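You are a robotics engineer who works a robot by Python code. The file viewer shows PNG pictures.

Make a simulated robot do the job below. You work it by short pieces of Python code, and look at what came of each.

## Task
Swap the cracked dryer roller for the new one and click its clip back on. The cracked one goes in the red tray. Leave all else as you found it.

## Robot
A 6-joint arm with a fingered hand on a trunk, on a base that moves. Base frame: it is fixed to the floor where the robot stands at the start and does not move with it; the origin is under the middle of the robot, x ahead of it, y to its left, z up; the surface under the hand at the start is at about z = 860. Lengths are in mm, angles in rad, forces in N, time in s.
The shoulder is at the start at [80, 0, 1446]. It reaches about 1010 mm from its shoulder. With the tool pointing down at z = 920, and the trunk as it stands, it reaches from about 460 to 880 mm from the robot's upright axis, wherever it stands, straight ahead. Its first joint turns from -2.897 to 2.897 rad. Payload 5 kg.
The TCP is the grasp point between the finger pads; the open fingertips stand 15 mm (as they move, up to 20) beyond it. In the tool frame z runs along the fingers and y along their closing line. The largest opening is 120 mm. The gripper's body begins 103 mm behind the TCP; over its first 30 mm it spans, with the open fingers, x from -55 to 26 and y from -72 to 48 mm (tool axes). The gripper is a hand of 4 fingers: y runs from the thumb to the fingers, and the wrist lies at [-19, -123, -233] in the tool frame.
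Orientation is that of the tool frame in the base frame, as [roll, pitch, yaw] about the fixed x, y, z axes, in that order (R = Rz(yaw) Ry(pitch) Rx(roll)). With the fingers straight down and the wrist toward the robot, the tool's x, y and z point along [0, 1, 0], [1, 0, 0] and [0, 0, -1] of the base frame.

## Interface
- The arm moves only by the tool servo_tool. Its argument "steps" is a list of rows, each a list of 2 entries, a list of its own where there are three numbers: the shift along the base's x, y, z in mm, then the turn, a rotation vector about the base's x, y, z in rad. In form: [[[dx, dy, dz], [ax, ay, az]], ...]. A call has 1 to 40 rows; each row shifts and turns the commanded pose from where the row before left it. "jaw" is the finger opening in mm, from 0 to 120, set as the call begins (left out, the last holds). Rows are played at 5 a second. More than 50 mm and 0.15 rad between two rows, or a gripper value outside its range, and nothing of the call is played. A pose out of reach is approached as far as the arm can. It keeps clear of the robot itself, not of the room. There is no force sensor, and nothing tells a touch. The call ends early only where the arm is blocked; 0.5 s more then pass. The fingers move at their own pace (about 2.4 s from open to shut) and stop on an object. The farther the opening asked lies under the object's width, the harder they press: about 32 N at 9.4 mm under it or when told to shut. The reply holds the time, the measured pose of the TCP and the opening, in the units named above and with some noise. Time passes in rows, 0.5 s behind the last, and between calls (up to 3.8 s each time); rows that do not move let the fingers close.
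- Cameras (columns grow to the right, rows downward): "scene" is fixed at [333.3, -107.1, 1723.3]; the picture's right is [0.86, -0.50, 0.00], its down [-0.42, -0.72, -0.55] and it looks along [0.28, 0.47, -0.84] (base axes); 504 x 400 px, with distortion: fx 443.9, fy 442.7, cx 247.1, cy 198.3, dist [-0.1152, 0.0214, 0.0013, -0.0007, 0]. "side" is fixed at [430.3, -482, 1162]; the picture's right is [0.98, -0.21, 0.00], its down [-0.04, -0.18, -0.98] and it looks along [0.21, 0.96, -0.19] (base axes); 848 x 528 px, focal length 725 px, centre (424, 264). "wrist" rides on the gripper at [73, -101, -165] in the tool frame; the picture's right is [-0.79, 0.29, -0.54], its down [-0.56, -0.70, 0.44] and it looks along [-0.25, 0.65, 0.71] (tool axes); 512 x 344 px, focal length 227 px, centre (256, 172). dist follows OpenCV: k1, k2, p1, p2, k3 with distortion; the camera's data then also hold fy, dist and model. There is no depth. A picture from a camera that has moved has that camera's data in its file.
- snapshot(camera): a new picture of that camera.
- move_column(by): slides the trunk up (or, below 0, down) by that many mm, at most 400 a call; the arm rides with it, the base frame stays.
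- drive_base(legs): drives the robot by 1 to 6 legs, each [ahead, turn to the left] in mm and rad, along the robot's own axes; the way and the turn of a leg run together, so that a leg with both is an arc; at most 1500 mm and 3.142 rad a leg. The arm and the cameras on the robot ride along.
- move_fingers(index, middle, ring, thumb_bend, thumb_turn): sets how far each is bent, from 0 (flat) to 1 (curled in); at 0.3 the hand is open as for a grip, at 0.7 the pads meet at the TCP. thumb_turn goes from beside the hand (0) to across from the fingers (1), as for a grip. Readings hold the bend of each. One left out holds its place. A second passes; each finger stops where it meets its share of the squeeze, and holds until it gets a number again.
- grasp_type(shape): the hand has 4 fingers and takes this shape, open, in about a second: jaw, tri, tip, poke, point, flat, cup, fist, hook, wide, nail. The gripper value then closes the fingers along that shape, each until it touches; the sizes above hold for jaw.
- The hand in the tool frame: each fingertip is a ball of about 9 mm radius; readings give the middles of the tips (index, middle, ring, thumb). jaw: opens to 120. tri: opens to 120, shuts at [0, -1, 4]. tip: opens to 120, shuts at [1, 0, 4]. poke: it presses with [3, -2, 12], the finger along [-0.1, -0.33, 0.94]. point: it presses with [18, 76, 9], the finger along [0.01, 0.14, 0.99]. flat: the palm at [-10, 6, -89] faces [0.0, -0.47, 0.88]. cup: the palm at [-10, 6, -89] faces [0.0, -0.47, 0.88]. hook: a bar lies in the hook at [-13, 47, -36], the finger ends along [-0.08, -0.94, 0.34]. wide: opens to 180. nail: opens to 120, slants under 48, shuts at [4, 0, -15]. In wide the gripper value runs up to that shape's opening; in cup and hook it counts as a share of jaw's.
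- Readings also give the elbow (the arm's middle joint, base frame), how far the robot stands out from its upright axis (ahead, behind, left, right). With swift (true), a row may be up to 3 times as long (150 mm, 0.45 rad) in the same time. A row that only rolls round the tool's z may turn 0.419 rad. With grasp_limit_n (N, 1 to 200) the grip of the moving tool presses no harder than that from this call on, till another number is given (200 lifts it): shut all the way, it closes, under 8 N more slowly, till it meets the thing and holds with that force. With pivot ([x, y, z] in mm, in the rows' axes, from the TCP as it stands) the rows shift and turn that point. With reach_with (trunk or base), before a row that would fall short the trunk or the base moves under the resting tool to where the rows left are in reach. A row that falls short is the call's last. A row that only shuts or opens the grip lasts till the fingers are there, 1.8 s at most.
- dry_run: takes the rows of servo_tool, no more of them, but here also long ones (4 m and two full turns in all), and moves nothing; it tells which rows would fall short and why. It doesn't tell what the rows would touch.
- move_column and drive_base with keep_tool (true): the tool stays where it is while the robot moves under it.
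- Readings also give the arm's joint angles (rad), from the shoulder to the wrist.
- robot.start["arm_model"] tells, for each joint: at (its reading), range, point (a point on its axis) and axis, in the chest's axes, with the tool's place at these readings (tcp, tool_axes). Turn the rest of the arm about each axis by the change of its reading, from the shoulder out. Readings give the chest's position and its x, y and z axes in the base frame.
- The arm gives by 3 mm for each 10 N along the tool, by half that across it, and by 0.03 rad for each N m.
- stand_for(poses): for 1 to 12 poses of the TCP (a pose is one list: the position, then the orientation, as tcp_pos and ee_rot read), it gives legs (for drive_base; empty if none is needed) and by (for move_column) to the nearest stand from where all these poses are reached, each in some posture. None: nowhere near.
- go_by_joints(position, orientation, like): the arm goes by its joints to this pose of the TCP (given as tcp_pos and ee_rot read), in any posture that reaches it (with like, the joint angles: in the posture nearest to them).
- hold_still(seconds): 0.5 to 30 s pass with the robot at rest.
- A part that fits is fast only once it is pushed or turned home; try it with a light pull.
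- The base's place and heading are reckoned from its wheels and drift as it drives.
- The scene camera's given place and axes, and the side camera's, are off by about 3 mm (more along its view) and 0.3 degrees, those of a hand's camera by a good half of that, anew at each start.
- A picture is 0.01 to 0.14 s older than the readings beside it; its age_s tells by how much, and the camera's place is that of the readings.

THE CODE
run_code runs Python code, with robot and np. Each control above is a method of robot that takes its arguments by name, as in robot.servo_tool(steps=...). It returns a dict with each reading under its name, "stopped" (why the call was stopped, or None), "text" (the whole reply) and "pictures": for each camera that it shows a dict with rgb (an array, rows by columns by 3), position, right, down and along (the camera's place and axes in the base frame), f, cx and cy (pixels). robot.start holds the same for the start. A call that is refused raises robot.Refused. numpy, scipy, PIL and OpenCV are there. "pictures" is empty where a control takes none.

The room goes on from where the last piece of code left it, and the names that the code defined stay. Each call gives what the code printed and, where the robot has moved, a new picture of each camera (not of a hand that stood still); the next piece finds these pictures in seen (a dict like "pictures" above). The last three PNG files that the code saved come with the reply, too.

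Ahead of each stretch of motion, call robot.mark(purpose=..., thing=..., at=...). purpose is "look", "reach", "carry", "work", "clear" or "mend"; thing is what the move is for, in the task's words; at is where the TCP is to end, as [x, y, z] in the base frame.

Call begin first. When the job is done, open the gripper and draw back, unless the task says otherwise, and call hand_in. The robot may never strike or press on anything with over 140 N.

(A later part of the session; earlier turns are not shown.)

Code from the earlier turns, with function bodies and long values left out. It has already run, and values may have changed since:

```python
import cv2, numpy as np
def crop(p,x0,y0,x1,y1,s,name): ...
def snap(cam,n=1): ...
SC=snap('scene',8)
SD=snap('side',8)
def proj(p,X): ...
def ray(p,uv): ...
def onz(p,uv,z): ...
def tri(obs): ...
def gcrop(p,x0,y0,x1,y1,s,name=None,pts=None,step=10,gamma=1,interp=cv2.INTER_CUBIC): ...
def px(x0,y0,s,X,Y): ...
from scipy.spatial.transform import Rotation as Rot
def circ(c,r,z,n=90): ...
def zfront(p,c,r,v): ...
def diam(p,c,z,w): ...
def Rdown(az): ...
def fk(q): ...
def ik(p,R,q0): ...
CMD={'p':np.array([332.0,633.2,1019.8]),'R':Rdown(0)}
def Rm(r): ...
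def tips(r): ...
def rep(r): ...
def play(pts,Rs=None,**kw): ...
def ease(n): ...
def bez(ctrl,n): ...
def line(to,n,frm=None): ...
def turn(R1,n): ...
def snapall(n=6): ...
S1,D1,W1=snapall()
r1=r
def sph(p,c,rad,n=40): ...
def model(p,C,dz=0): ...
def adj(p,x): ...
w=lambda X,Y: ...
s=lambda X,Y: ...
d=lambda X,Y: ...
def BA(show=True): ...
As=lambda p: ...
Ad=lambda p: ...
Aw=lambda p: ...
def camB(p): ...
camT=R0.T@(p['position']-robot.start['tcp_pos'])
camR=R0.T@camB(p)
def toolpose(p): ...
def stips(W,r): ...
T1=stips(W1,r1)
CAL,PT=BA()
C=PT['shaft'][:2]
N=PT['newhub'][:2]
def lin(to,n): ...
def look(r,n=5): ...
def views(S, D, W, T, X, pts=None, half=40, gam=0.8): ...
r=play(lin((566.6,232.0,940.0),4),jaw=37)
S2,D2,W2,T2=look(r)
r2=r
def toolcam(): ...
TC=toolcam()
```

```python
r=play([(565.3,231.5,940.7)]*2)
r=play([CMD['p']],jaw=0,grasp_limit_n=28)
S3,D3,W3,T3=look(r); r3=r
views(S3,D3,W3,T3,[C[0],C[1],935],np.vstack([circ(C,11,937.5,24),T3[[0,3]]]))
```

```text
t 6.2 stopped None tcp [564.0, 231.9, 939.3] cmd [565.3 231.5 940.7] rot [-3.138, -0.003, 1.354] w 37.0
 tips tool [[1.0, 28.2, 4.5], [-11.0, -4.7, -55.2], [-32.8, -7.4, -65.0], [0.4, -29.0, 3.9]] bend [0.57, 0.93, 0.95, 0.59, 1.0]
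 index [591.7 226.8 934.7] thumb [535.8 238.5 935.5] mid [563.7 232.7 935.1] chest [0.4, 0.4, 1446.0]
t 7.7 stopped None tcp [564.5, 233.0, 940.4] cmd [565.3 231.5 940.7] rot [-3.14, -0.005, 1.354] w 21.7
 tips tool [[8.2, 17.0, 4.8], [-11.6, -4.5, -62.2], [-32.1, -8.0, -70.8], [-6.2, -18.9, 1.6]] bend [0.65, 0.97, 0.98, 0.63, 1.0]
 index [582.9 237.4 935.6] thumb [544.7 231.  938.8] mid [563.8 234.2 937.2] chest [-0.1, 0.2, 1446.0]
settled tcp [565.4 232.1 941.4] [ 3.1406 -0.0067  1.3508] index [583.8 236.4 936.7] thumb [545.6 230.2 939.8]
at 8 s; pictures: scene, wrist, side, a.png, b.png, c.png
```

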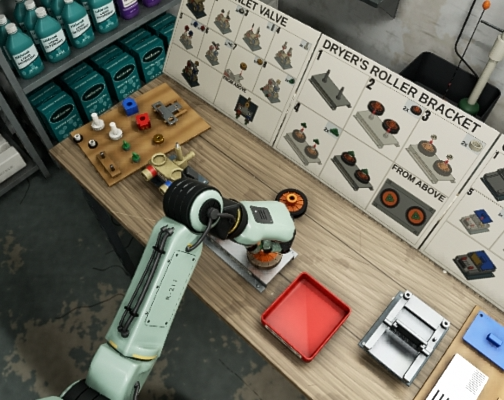

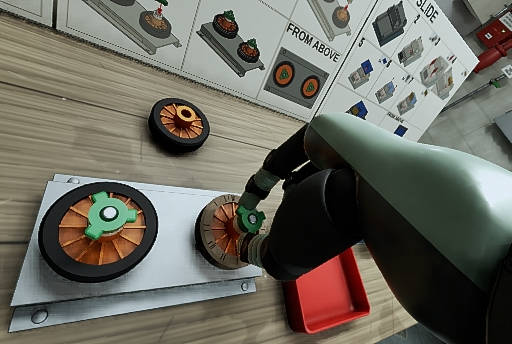

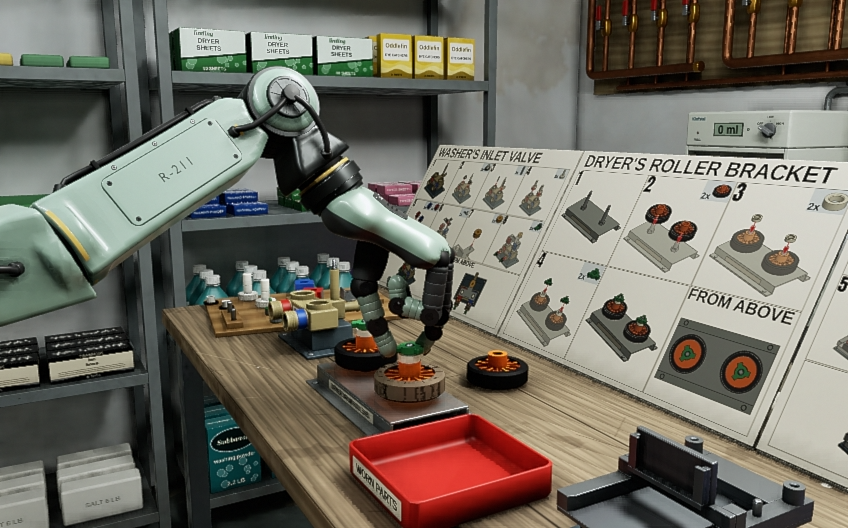

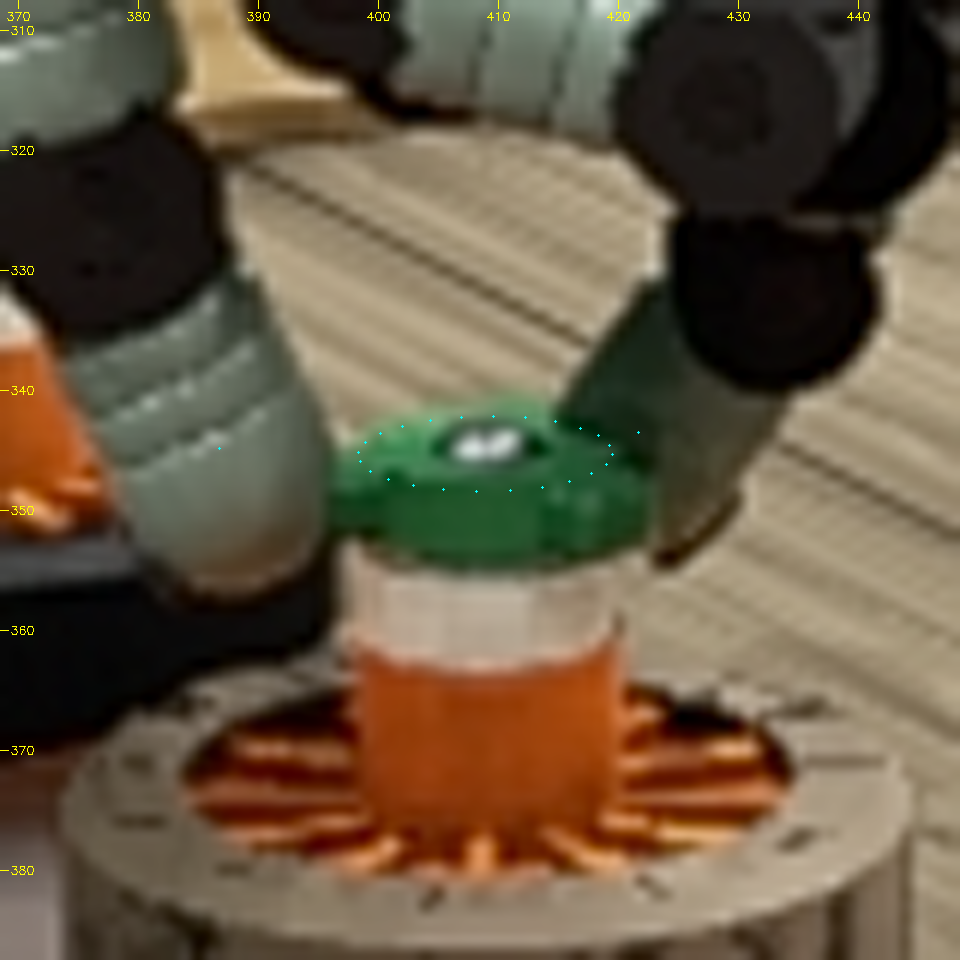

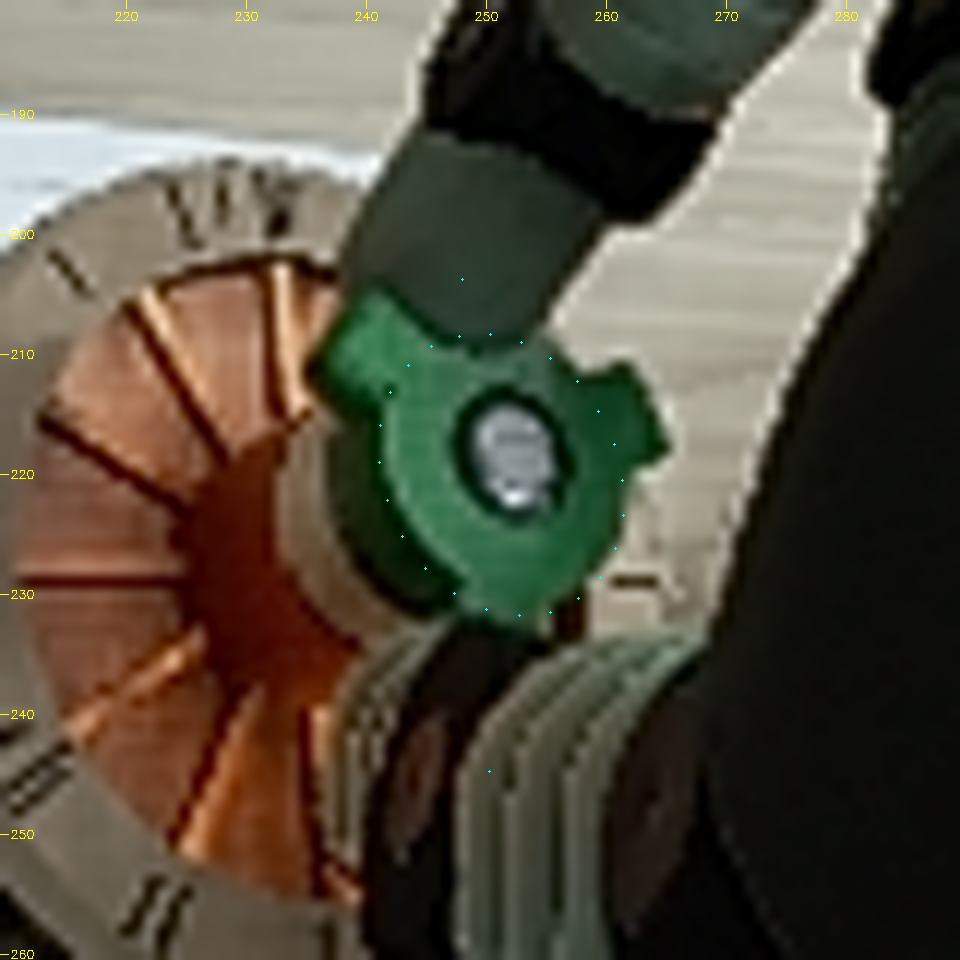

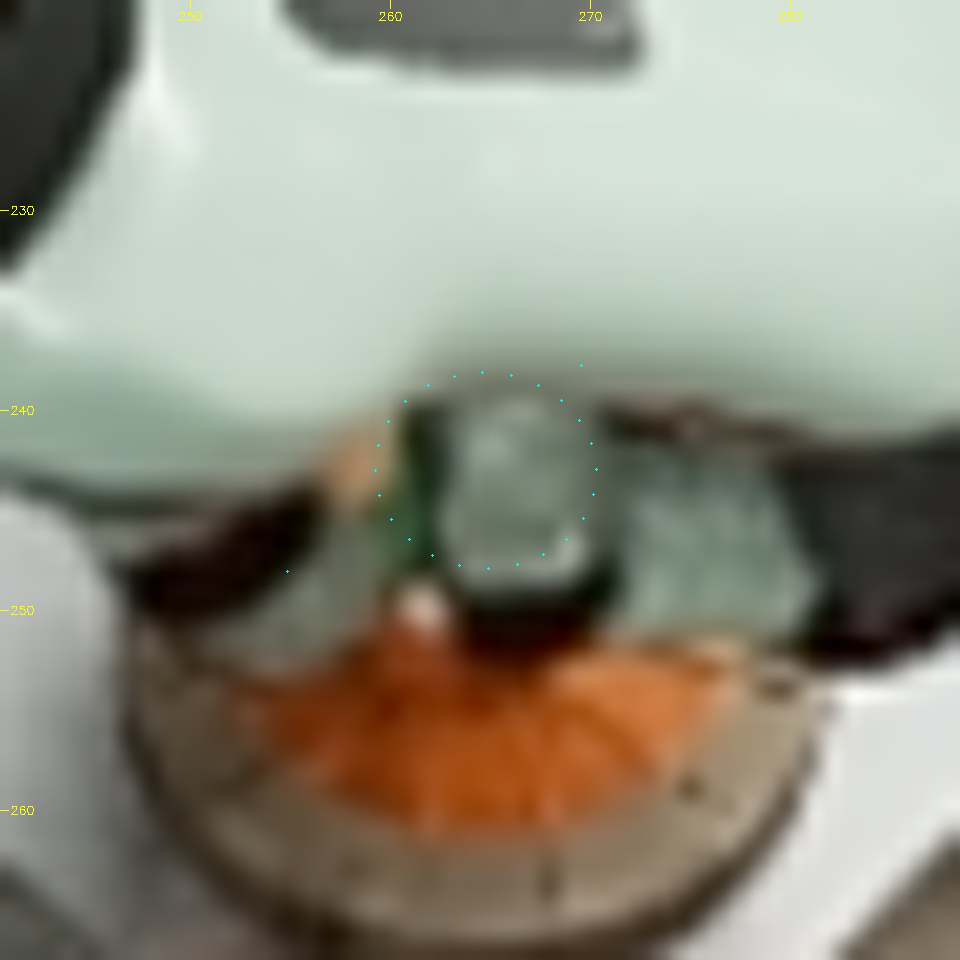

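```python
robot.mark(purpose='work',thing='clip of the cracked roller',at=[565.3,231.5,946.7])
r=play(line(CMD['p']+[0,0,6],3))
S4,D4,W4,T4=look(r); r4=r
views(S4,D4,W4,T4,[C[0],C[1],935],np.vstack([circ(C,11,937.5,24),T4[[0,3]]]))
```

```text
t 8.8 stopped None tcp [565.1, 230.3, 945.6] cmd [565.3 231.5 946.7] rot [-3.138, -0.003, 1.354] w 19.8
 tips tool [[3.1, 18.6, 4.9], [-11.5, -2.4, -70.1], [-33.5, -5.3, -78.1], [4.3, -19.5, 3.3]] bend [0.64, 1.0, 1.0, 0.63, 1.0]
 index [583.9 229.3 940.6] thumb [547.  238.7 942.4] mid [565.4 234.  941.5] chest [0.6, 0.1, 1446.0]
settled tcp [565.8 230.8 946.8] [ 3.1416 -0.0037  1.3534] index [584.6 229.8 941.9] thumb [547.7 239.2 943.5]
at 9 s; pictures: scene, wrist, side, a.png, b.png, c.png
```

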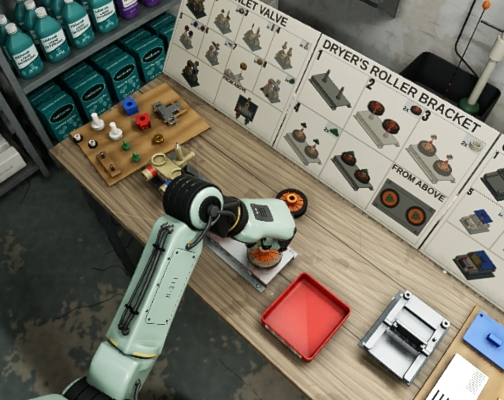

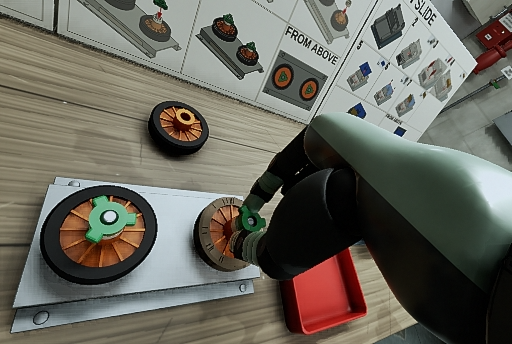

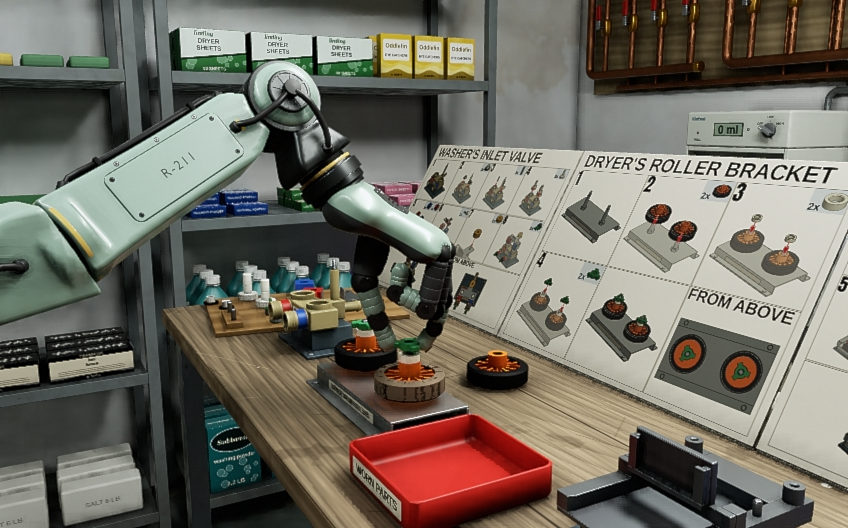

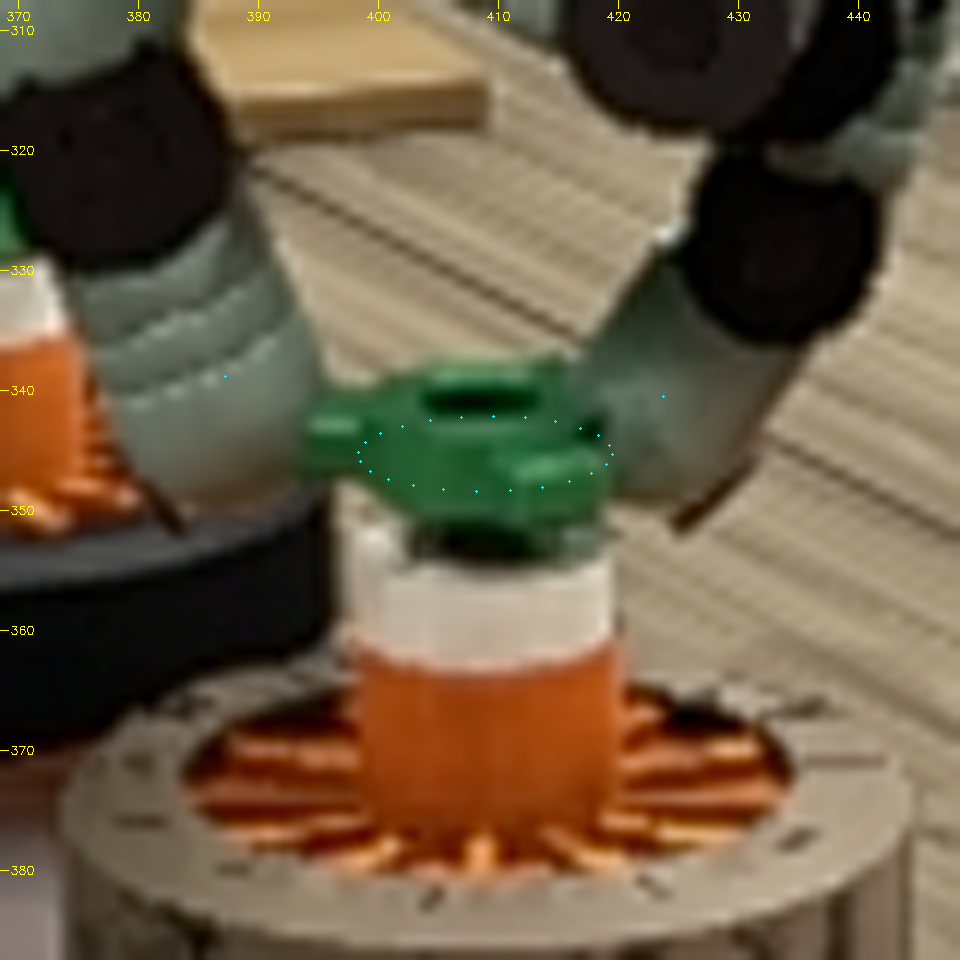

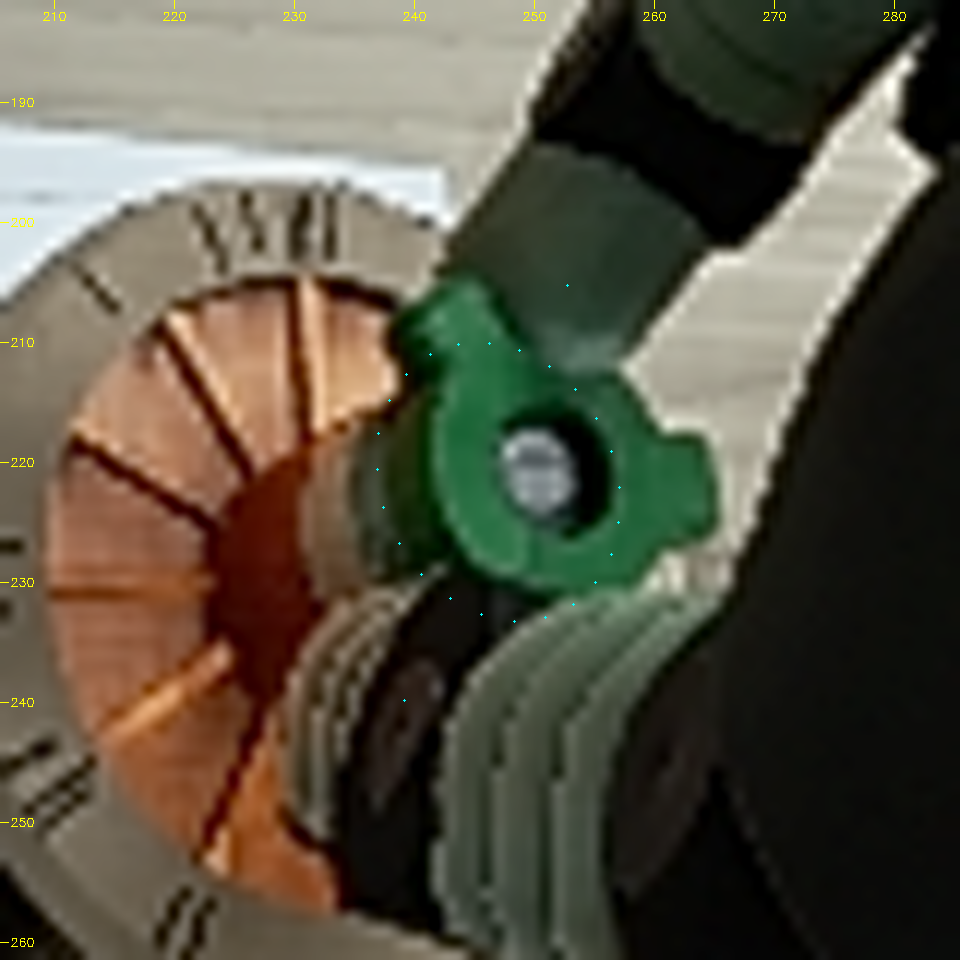

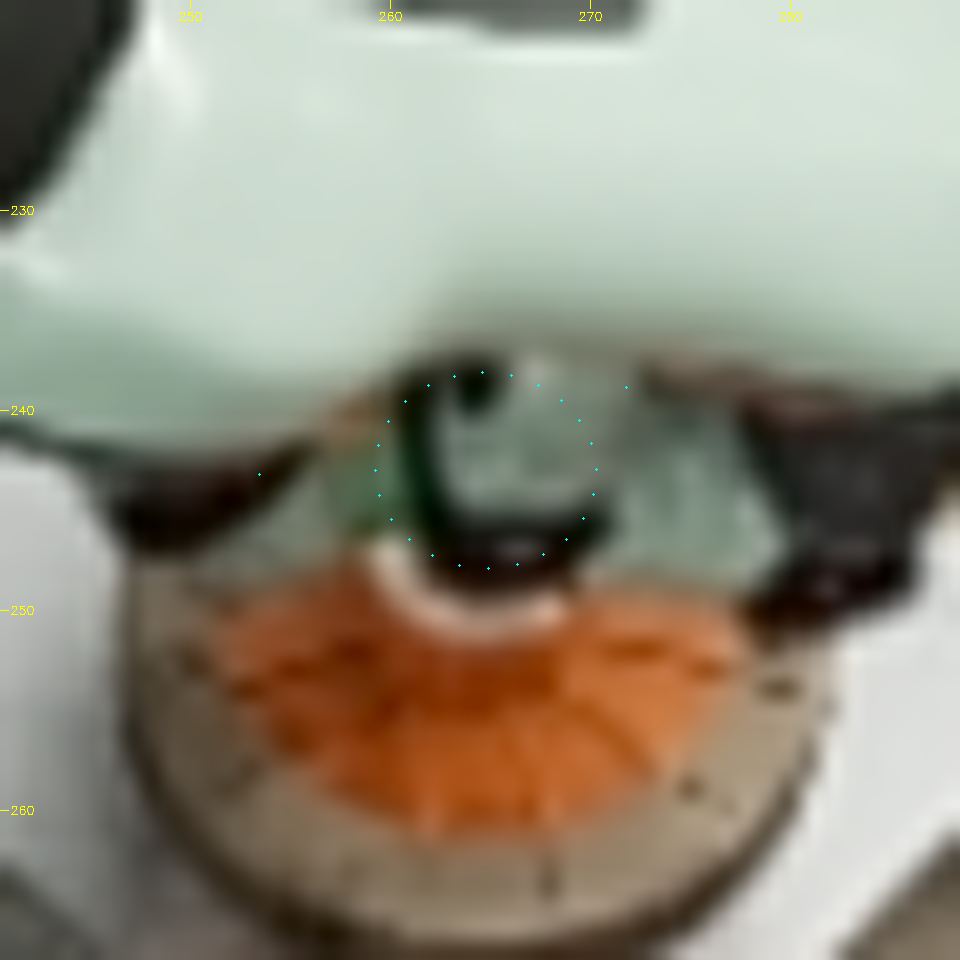

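```python
from scipy.ndimage import map_coordinates, gaussian_filter
def ortho(p,x0,x1,y0,y1,z,res=1.,col=False):
    xs=np.arange(x0,x1,res); ys=np.arange(y0,y1,res); Xg,Yg=np.meshgrid(xs,ys,indexing='ij')
    uv=proj(p,np.stack([Xg.ravel(),Yg.ravel(),np.full(Xg.size,z)],1))
    if col: return np.stack([map_coordinates(p['f32'][...,k],[uv[:,1],uv[:,0]],order=3).reshape(Xg.shape) for k in range(3)],-1)
    return map_coordinates(p['f32'].mean(2),[uv[:,1],uv[:,0]],order=1).reshape(Xg.shape)
def hp(a): a=gaussian_filter(a,1.2); a=a-gaussian_filter(a,5); return (a-a.mean())/a.std()
for reg in [(665,760,175,255),(620,720,400,480),(440,490,190,270)]:
    for a,b,nm in [(Aw(W1),As(SC),'w-s'),(Aw(W1),Ad(SD),'w-d'),(As(SC),Ad(SD),'s-d')]:
        zs=np.arange(853,868,.5); c=[np.mean(hp(ortho(a,*reg,z))*hp(ortho(b,*reg,z))) for z in zs]
        print(reg,nm,zs[np.argmax(c)],round(max(c),2))
```

```text
(665, 760, 175, 255) w-s 855.0 0.92
(665, 760, 175, 255) w-d 858.0 0.93
(665, 760, 175, 255) s-d 857.5 0.97
(620, 720, 400, 480) w-s 854.0 0.72
(620, 720, 400, 480) w-d 859.0 0.46
(620, 720, 400, 480) s-d 858.5 0.62
(440, 490, 190, 270) w-s 858.0 0.17
(440, 490, 190, 270) w-d 858.0 0.16
(440, 490, 190, 270) s-d 858.0 0.98
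at 9 s; pictures: none, as the robot has not moved
```

```python
robot.mark(purpose='carry',thing='clip',at=[702,182,875])
p0=CMD['p'].copy()
up=line(p0+[0,0,14],3)
CMD['p']=up[-1]; path=bez([p0+[0,0,40],(702,182,985),(702,182,886)],11); CMD['p']=p0
r=play(up+path,jaw=0,grasp_limit_n=10)
S5,D5,W5,T5=look(r); r5=r
views(S5,D5,W5,T5,T5[[0,3]].mean(0),np.vstack([T5[[0,3]],circ(T5[[0,3]].mean(0),11,858,24)]))
```

```text
t 12.1 stopped None tcp [701.5, 181.0, 885.5] cmd [702. 182. 886.] rot [-3.14, 0.002, 1.355] w 0.0
 tips tool [[2.9, 6.4, 4.6], [-10.8, -3.2, -67.3], [-33.1, -5.6, -75.9], [-0.9, -7.6, 3.2]] bend [0.68, 1.0, 1.0, 0.7, 1.0]
 index [708.4 182.5 880.9] thumb [693.9 181.7 882.3] mid [701.1 182.1 881.6] chest [0.4, 0.5, 1446.0]
settled tcp [702.4 181.1 885.7] [ 3.1396e+00 -1.0000e-03  1.3516e+00] index [709.2 182.6 881.2] thumb [694.7 181.9 882.5]
at 14 s; pictures: scene, wrist, side, a.png, b.png, c.png
```

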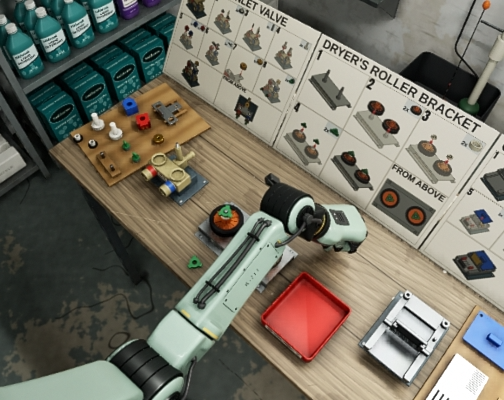

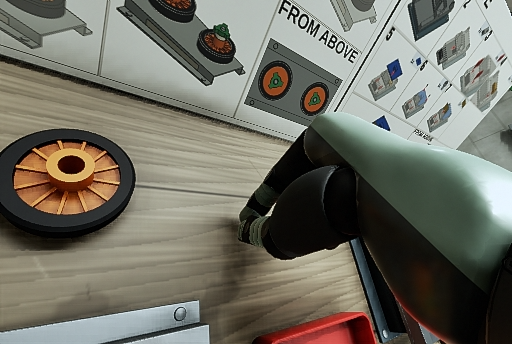

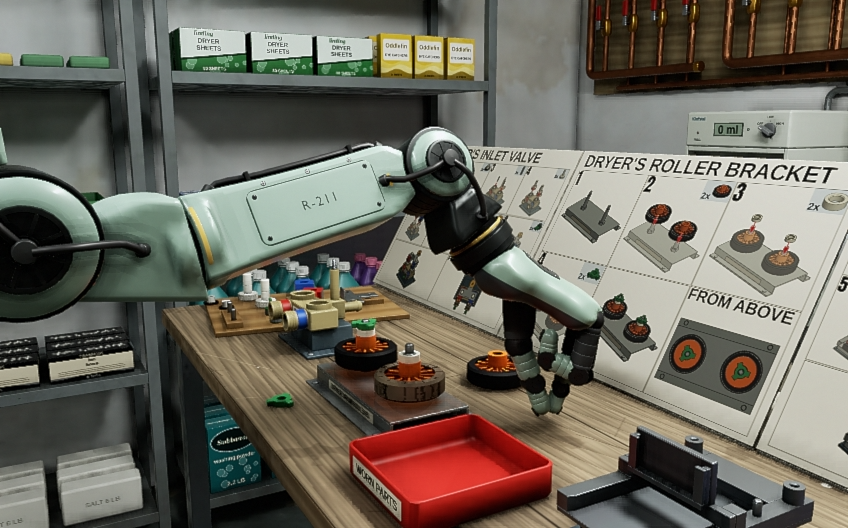

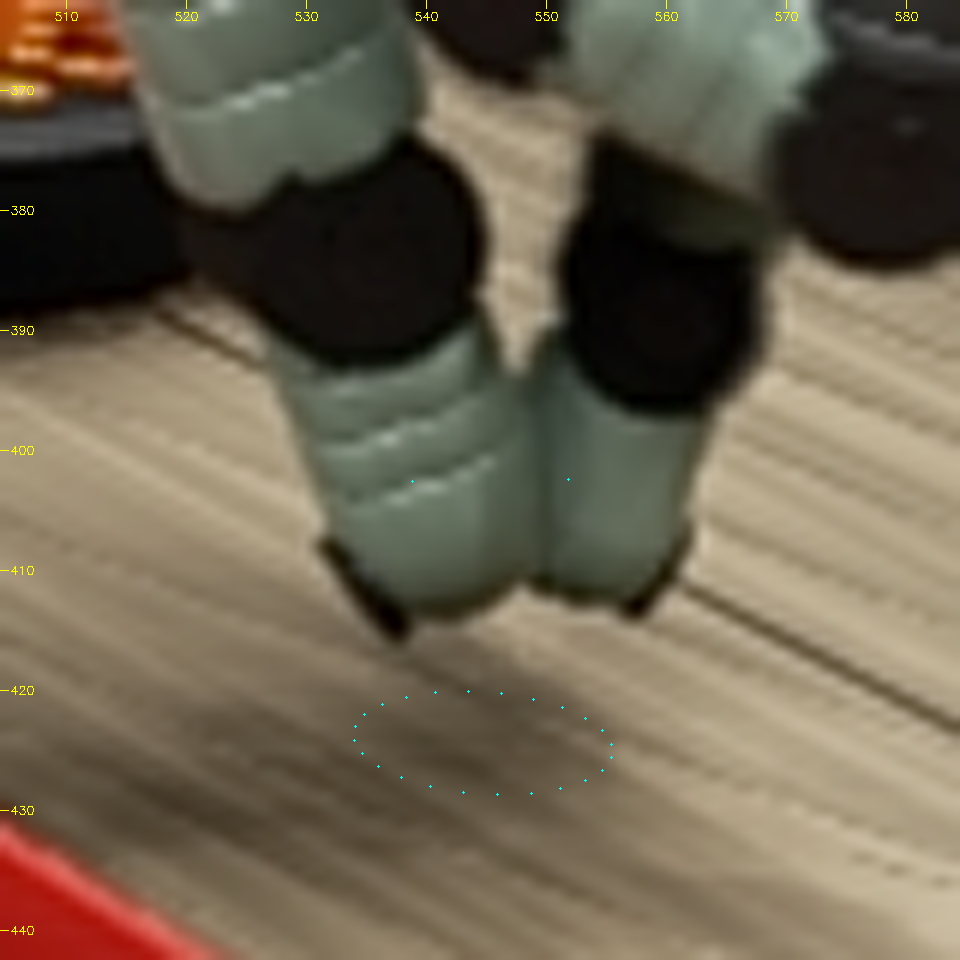

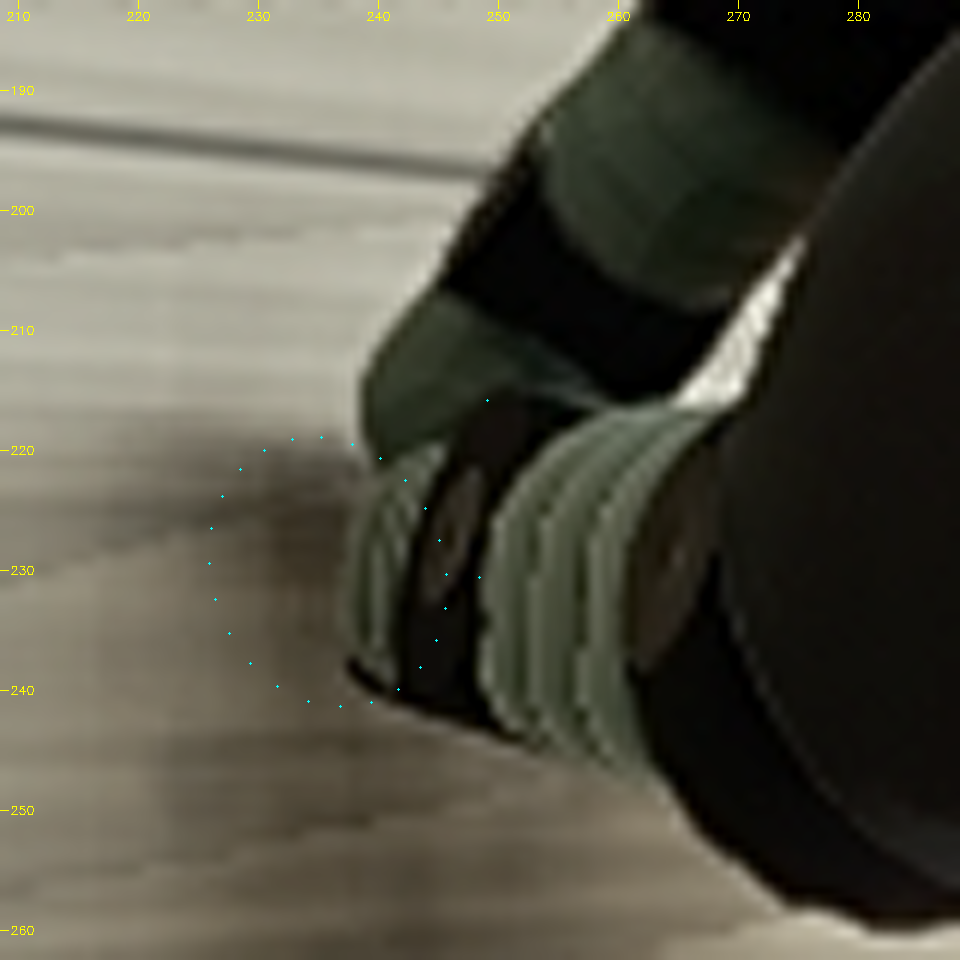

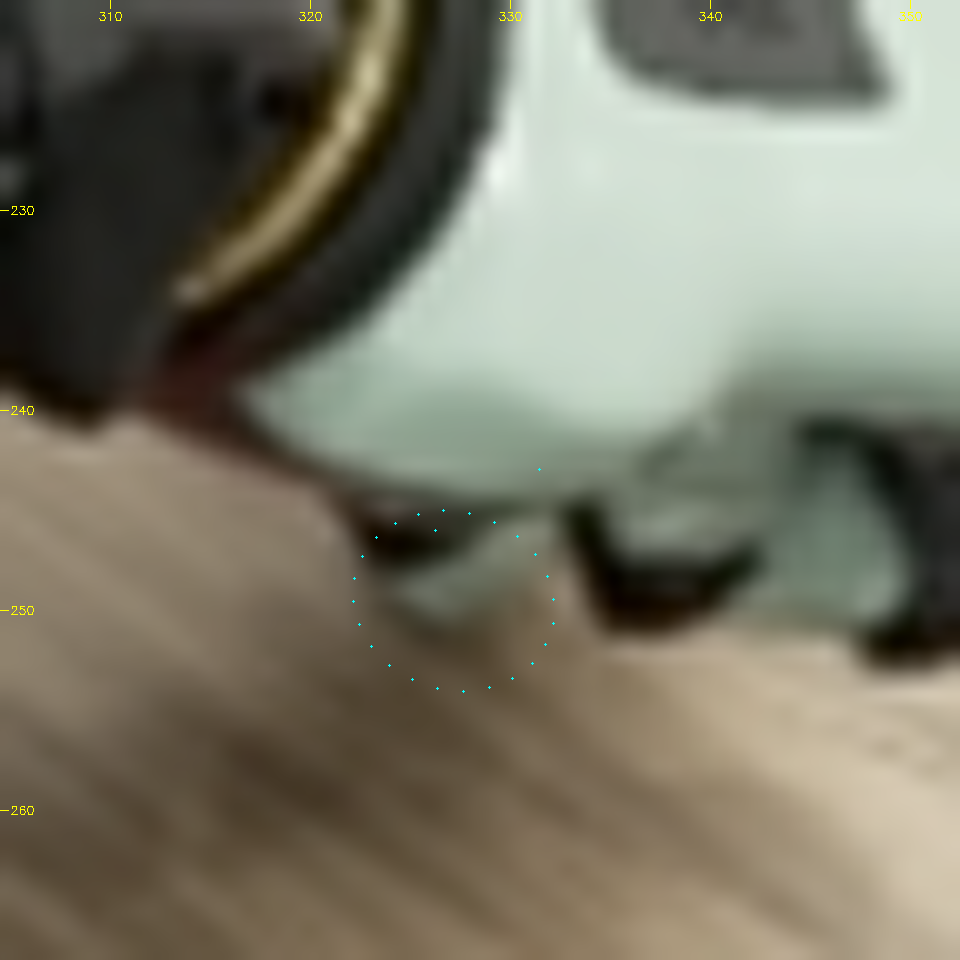

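```python
print('clip',tri([(As(S5),(194.7,262.5)),(Ad(D5),(281.5,398))]))
gcrop(D5,255,380,305,420,20,'a.png'); gcrop(S5,180,248,210,278,30,'b.png',step=5)
robot.mark(purpose='reach',thing='cracked roller',at=[569,233,902])
r=play(bez([(702,182,990),(600,222,1000),(572,232,985)],9),jaw=70)
r=robot.grasp_type(shape='tri'); rep(r)
```

```text
clip (array([437.8686414 , 296.67499331, 865.94225432]), [array([-0.05,  0.02]), array([0.09, 0.03])])
t 16.9 stopped None tcp [571.8, 231.3, 984.1] cmd [572. 232. 985.] rot [3.141, 0.002, 1.353] w 69.8
 tips tool [[-0.2, 44.0, 5.2], [-10.9, -4.7, -56.1], [-33.6, -7.4, -66.1], [0.1, -45.1, 2.8]] bend [0.46, 0.93, 0.95, 0.48, 1.0]
 index [614.7 221.6 978.9] thumb [527.8 241.1 981.3] mid [571.3 231.4 980.1] chest [0.3, 0.3, 1446.0]
t 17.8 stopped None tcp [571.6, 231.3, 984.2] cmd [572. 232. 985.] rot [-3.141, 0.002, 1.355] w 112.3
 tips tool [[10.8, 68.3, 3.9], [-10.7, 63.1, 5.8], [-33.6, -7.4, -66.1], [0.1, -68.6, 1.7]] bend [0.3, 0.33, 0.95, 0.33, 0.98]
 index [640.6 227.2 980.2] thumb [504.6 246.1 982.5] mid [572.6 236.7 981.4] chest [0.3, 0.4, 1446.0]
at 18 s; pictures: scene, wrist, side, a.png, b.png
```

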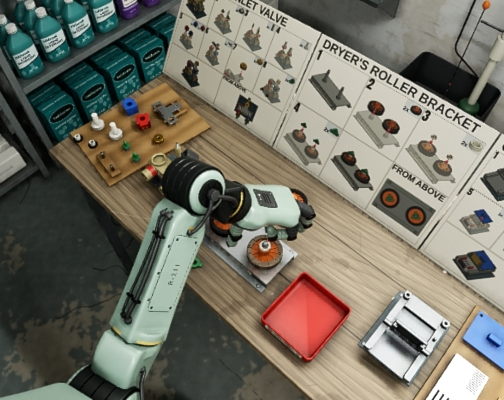

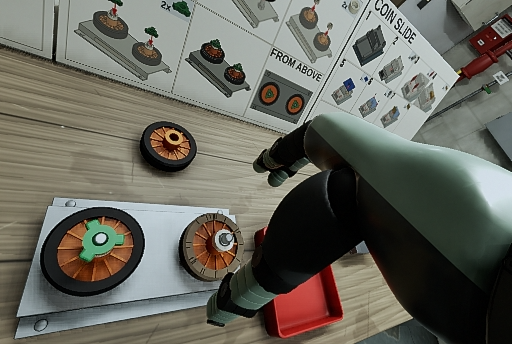

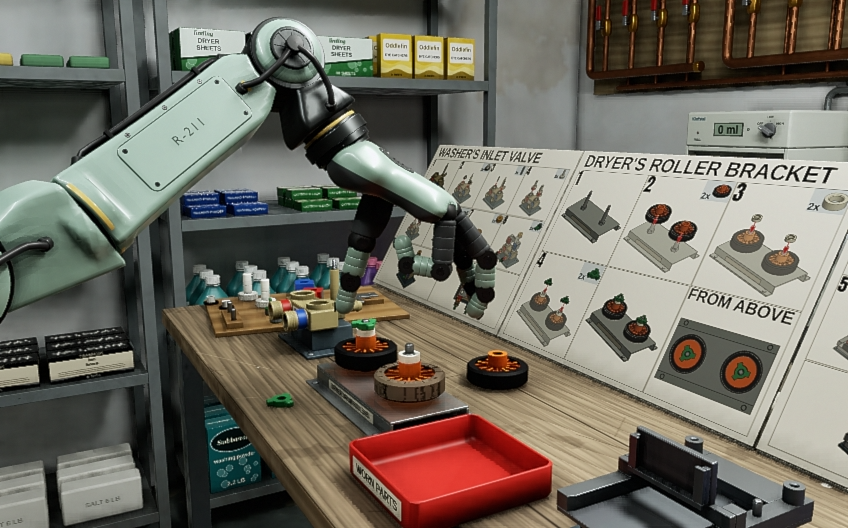

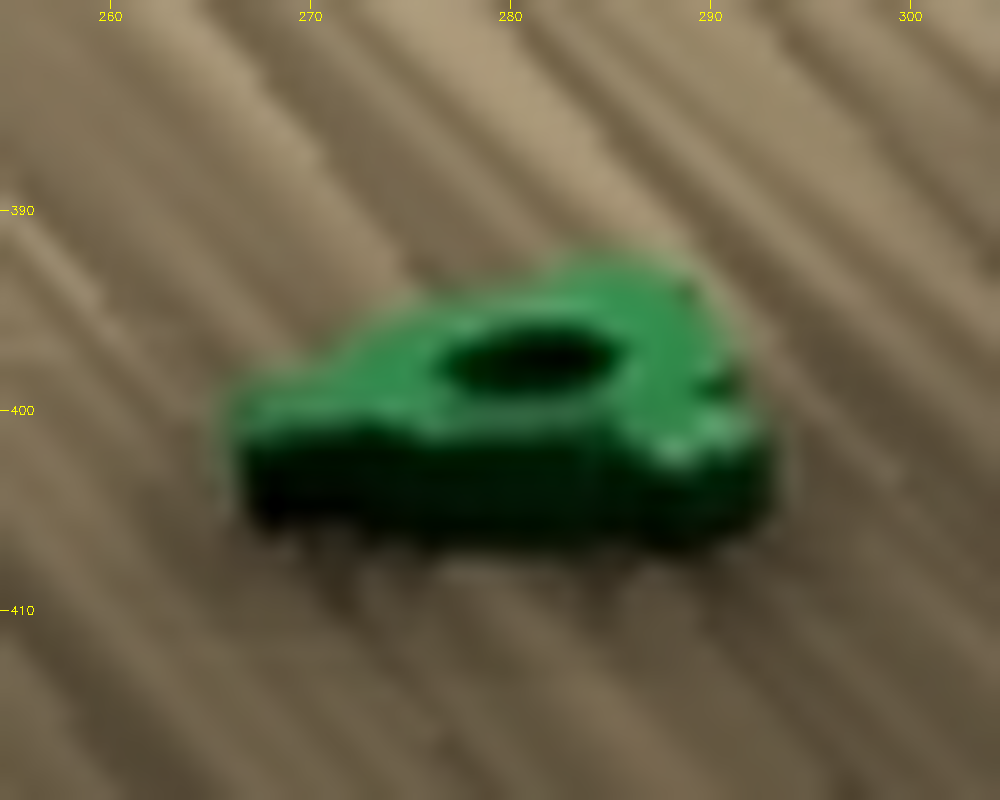

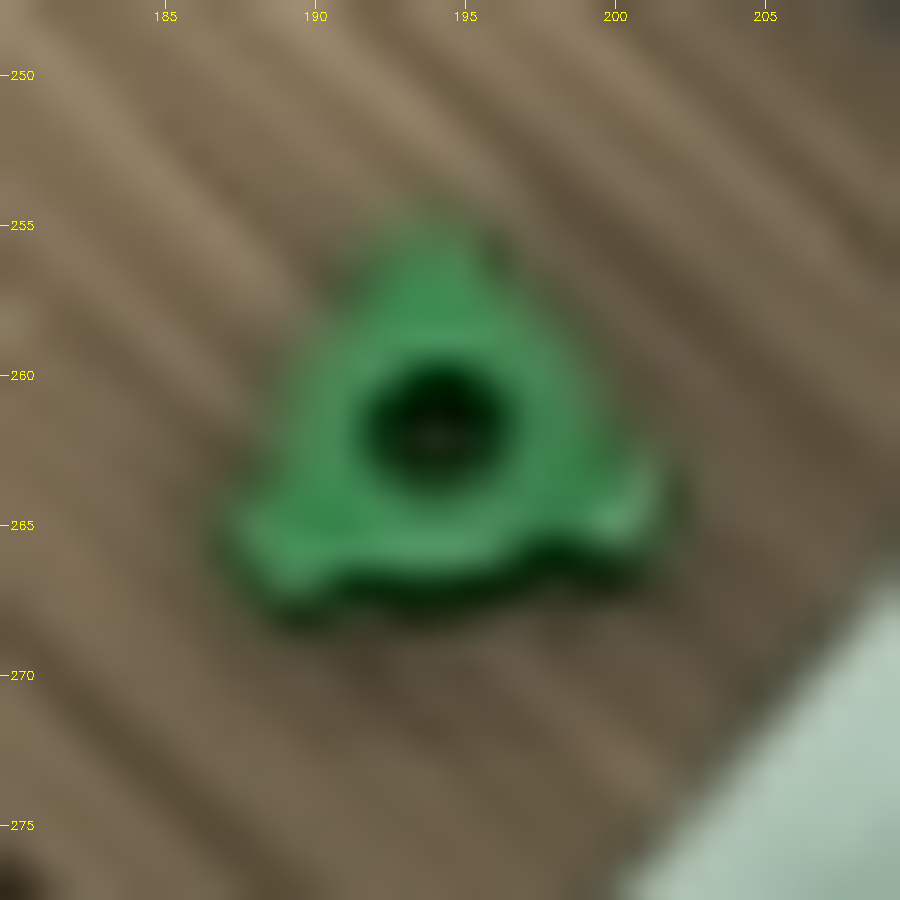

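```python
S6,D6,W6,T6=look(r); r6=r
gcrop(D6,385,332,432,375,20,'d.png')
robot.mark(purpose='reach',thing='cracked roller',at=[568.1,231.1,902.8])
r=play(bez([(568.3,231.3,950),(568.3,231.3,903.3)],6),jaw=88)
S7,D7,W7,T7=look(r); r7=r
gcrop(Ad(D7),335,320,485,420,7,'a.png',pts=proj(Ad(D7),np.vstack([T7[[0,1,3]],circ(C,37,906.5,40)])),gamma=.8)
gcrop(Aw(W7),190,150,320,300,7,'b.png',pts=proj(Aw(W7),np.vstack([T7[[0,1,3]],circ(C,37,906.5,40)])),gamma=.8)
```

```text
settled tcp [571.5 231.  984.6] [ 3.1390e+00 -9.0000e-04  1.3515e+00] index [640.6 226.7 980.9] thumb [504.6 246.  982.7]
t 19.5 stopped None tcp [568.5, 231.1, 902.2] cmd [568.3 231.3 903.3] rot [-3.141, 0.002, 1.355] w 88.2
 tips tool [[11.2, 53.3, 5.2], [-11.4, 52.9, 4.8], [-33.6, -7.4, -66.1], [0.2, -54.4, 4.0]] bend [0.41, 0.41, 0.95, 0.41, 0.99]
 index [623.  230.6 896.9] thumb [515.4 242.9 898.2] mid [569.2 236.8 897.6] chest [0.3, 0.3, 1446.0]
settled tcp [569.1 229.7 902.3] [ 3.1407e+00 -1.0000e-04  1.3530e+00] index [623.6 229.1 897.2] thumb [516.  241.7 898.3]
at 20 s; pictures: scene, wrist, side, d.png, a.png, b.png
```

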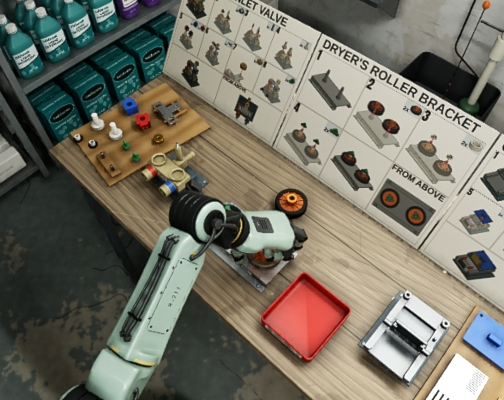

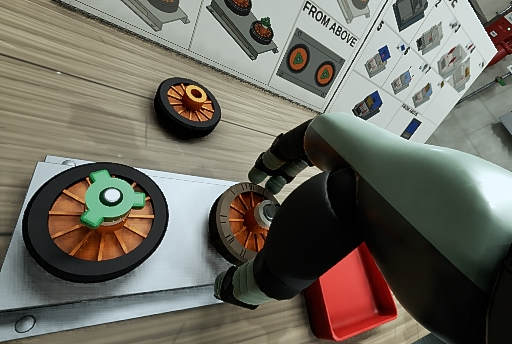

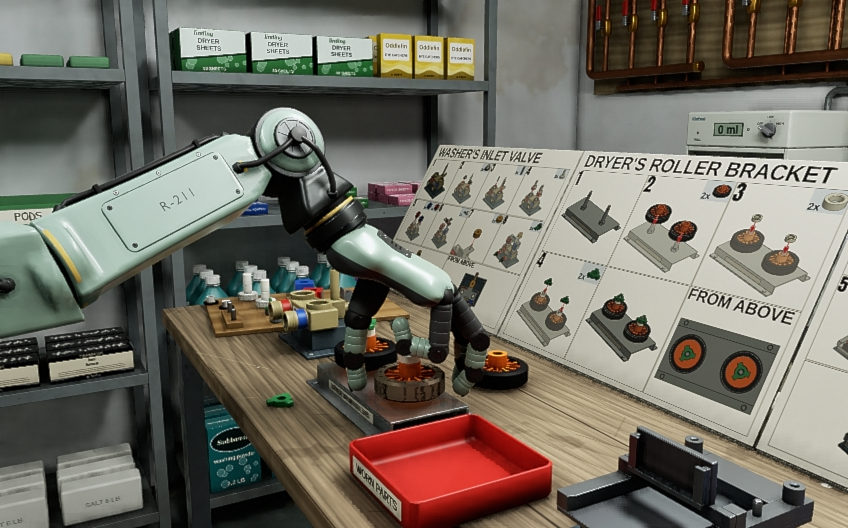

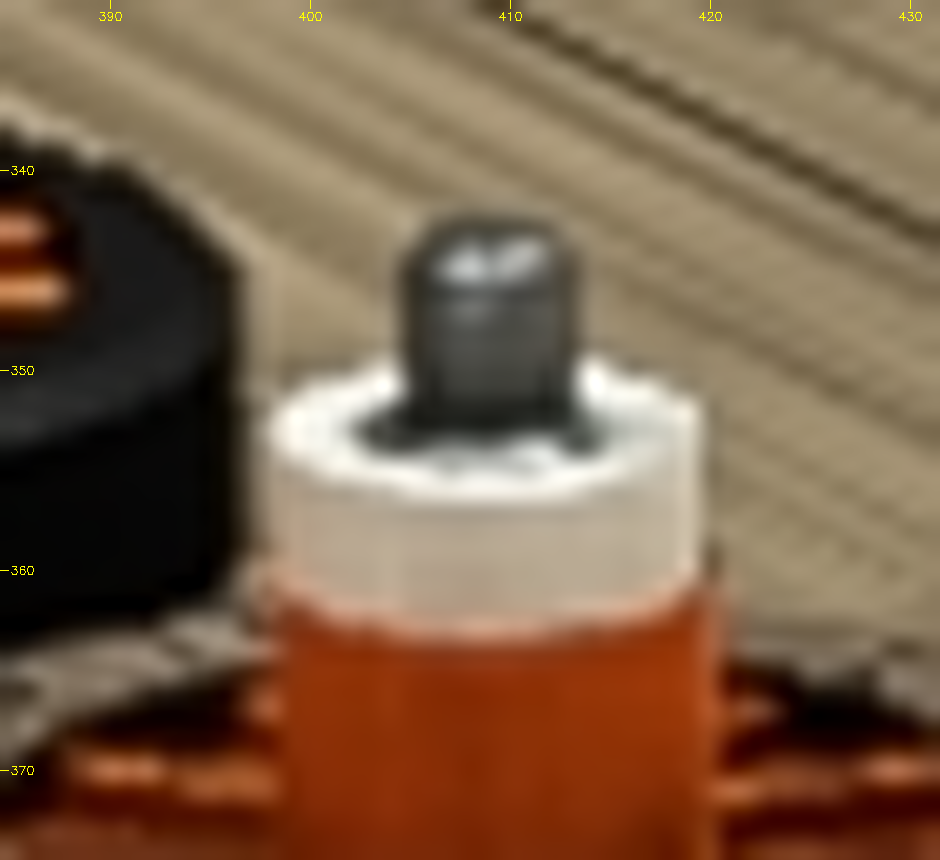

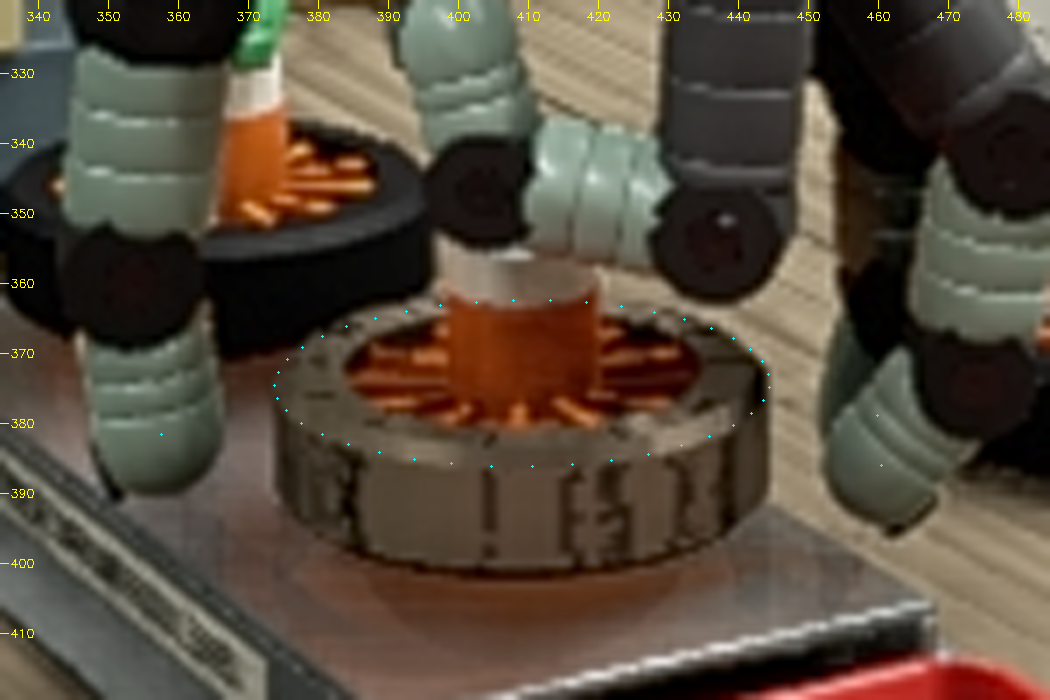

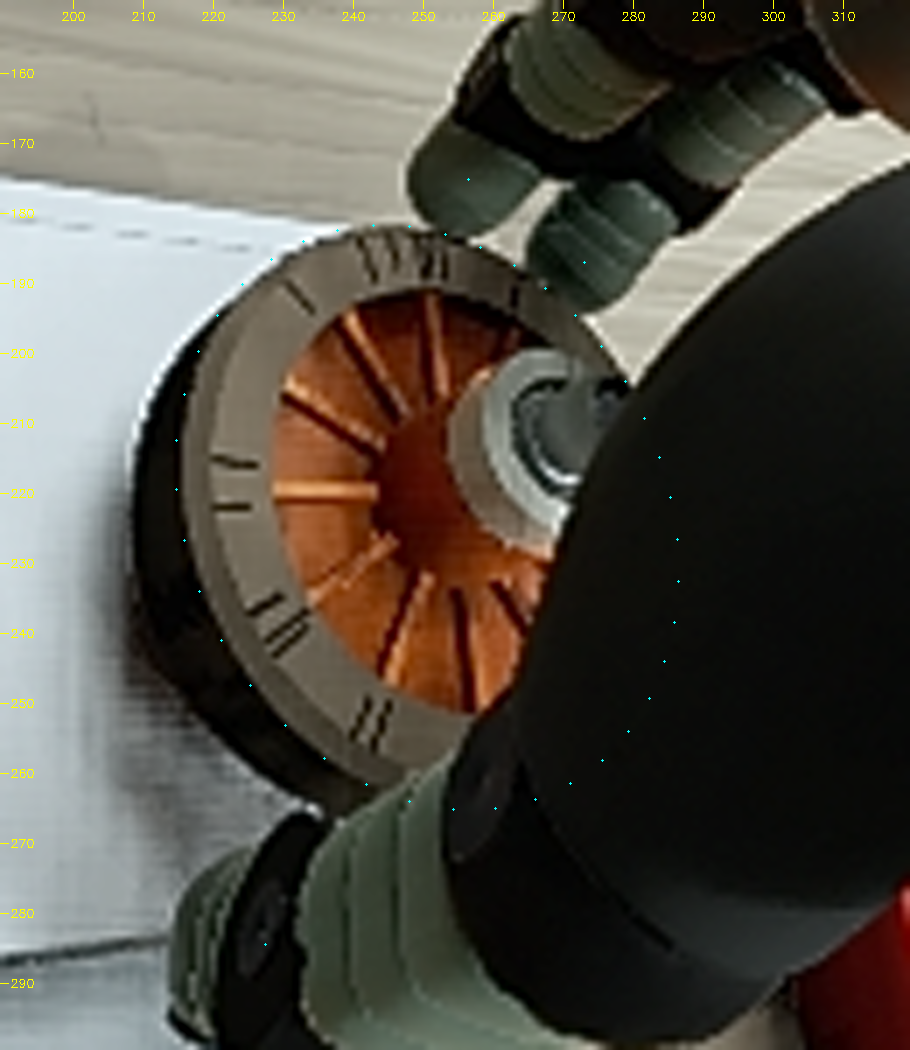

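```python
r=play([CMD['p']],jaw=0,grasp_limit_n=7)
S8,D8,W8,T8=look(r); r8=r
gcrop(Ad(D8),335,320,485,420,7,'a.png',pts=proj(Ad(D8),np.vstack([T8[[0,1,3]],circ(C,37,906.5,40)])),gamma=.8)
gcrop(Aw(W8),190,150,320,300,7,'b.png',pts=proj(Aw(W8),np.vstack([T8[[0,1,3]],circ(C,37,906.5,40)])),gamma=.8)
```

```text
t 20.8 stopped None tcp [568.2, 231.1, 902.5] cmd [568.3 231.3 903.3] rot [-3.141, 0.002, 1.355] w 68.0
 tips tool [[10.8, 41.7, 5.2], [-11.5, 43.3, 5.3], [-32.5, -7.9, -68.3], [-0.2, -44.0, 4.2]] bend [0.48, 0.47, 0.97, 0.47, 1.0]
 index [611.2 232.7 897.3] thumb [525.2 240.3 898.3] mid [568.2 236.5 897.8] chest [0.2, 0.4, 1446.0]
settled tcp [568.8 229.8 902.6] [ 3.1404e+00 -5.0000e-04  1.3527e+00] index [611.9 231.3 897.5] thumb [525.8 239.1 898.4]
at 21 s; pictures: scene, wrist, side, a.png, b.png
```

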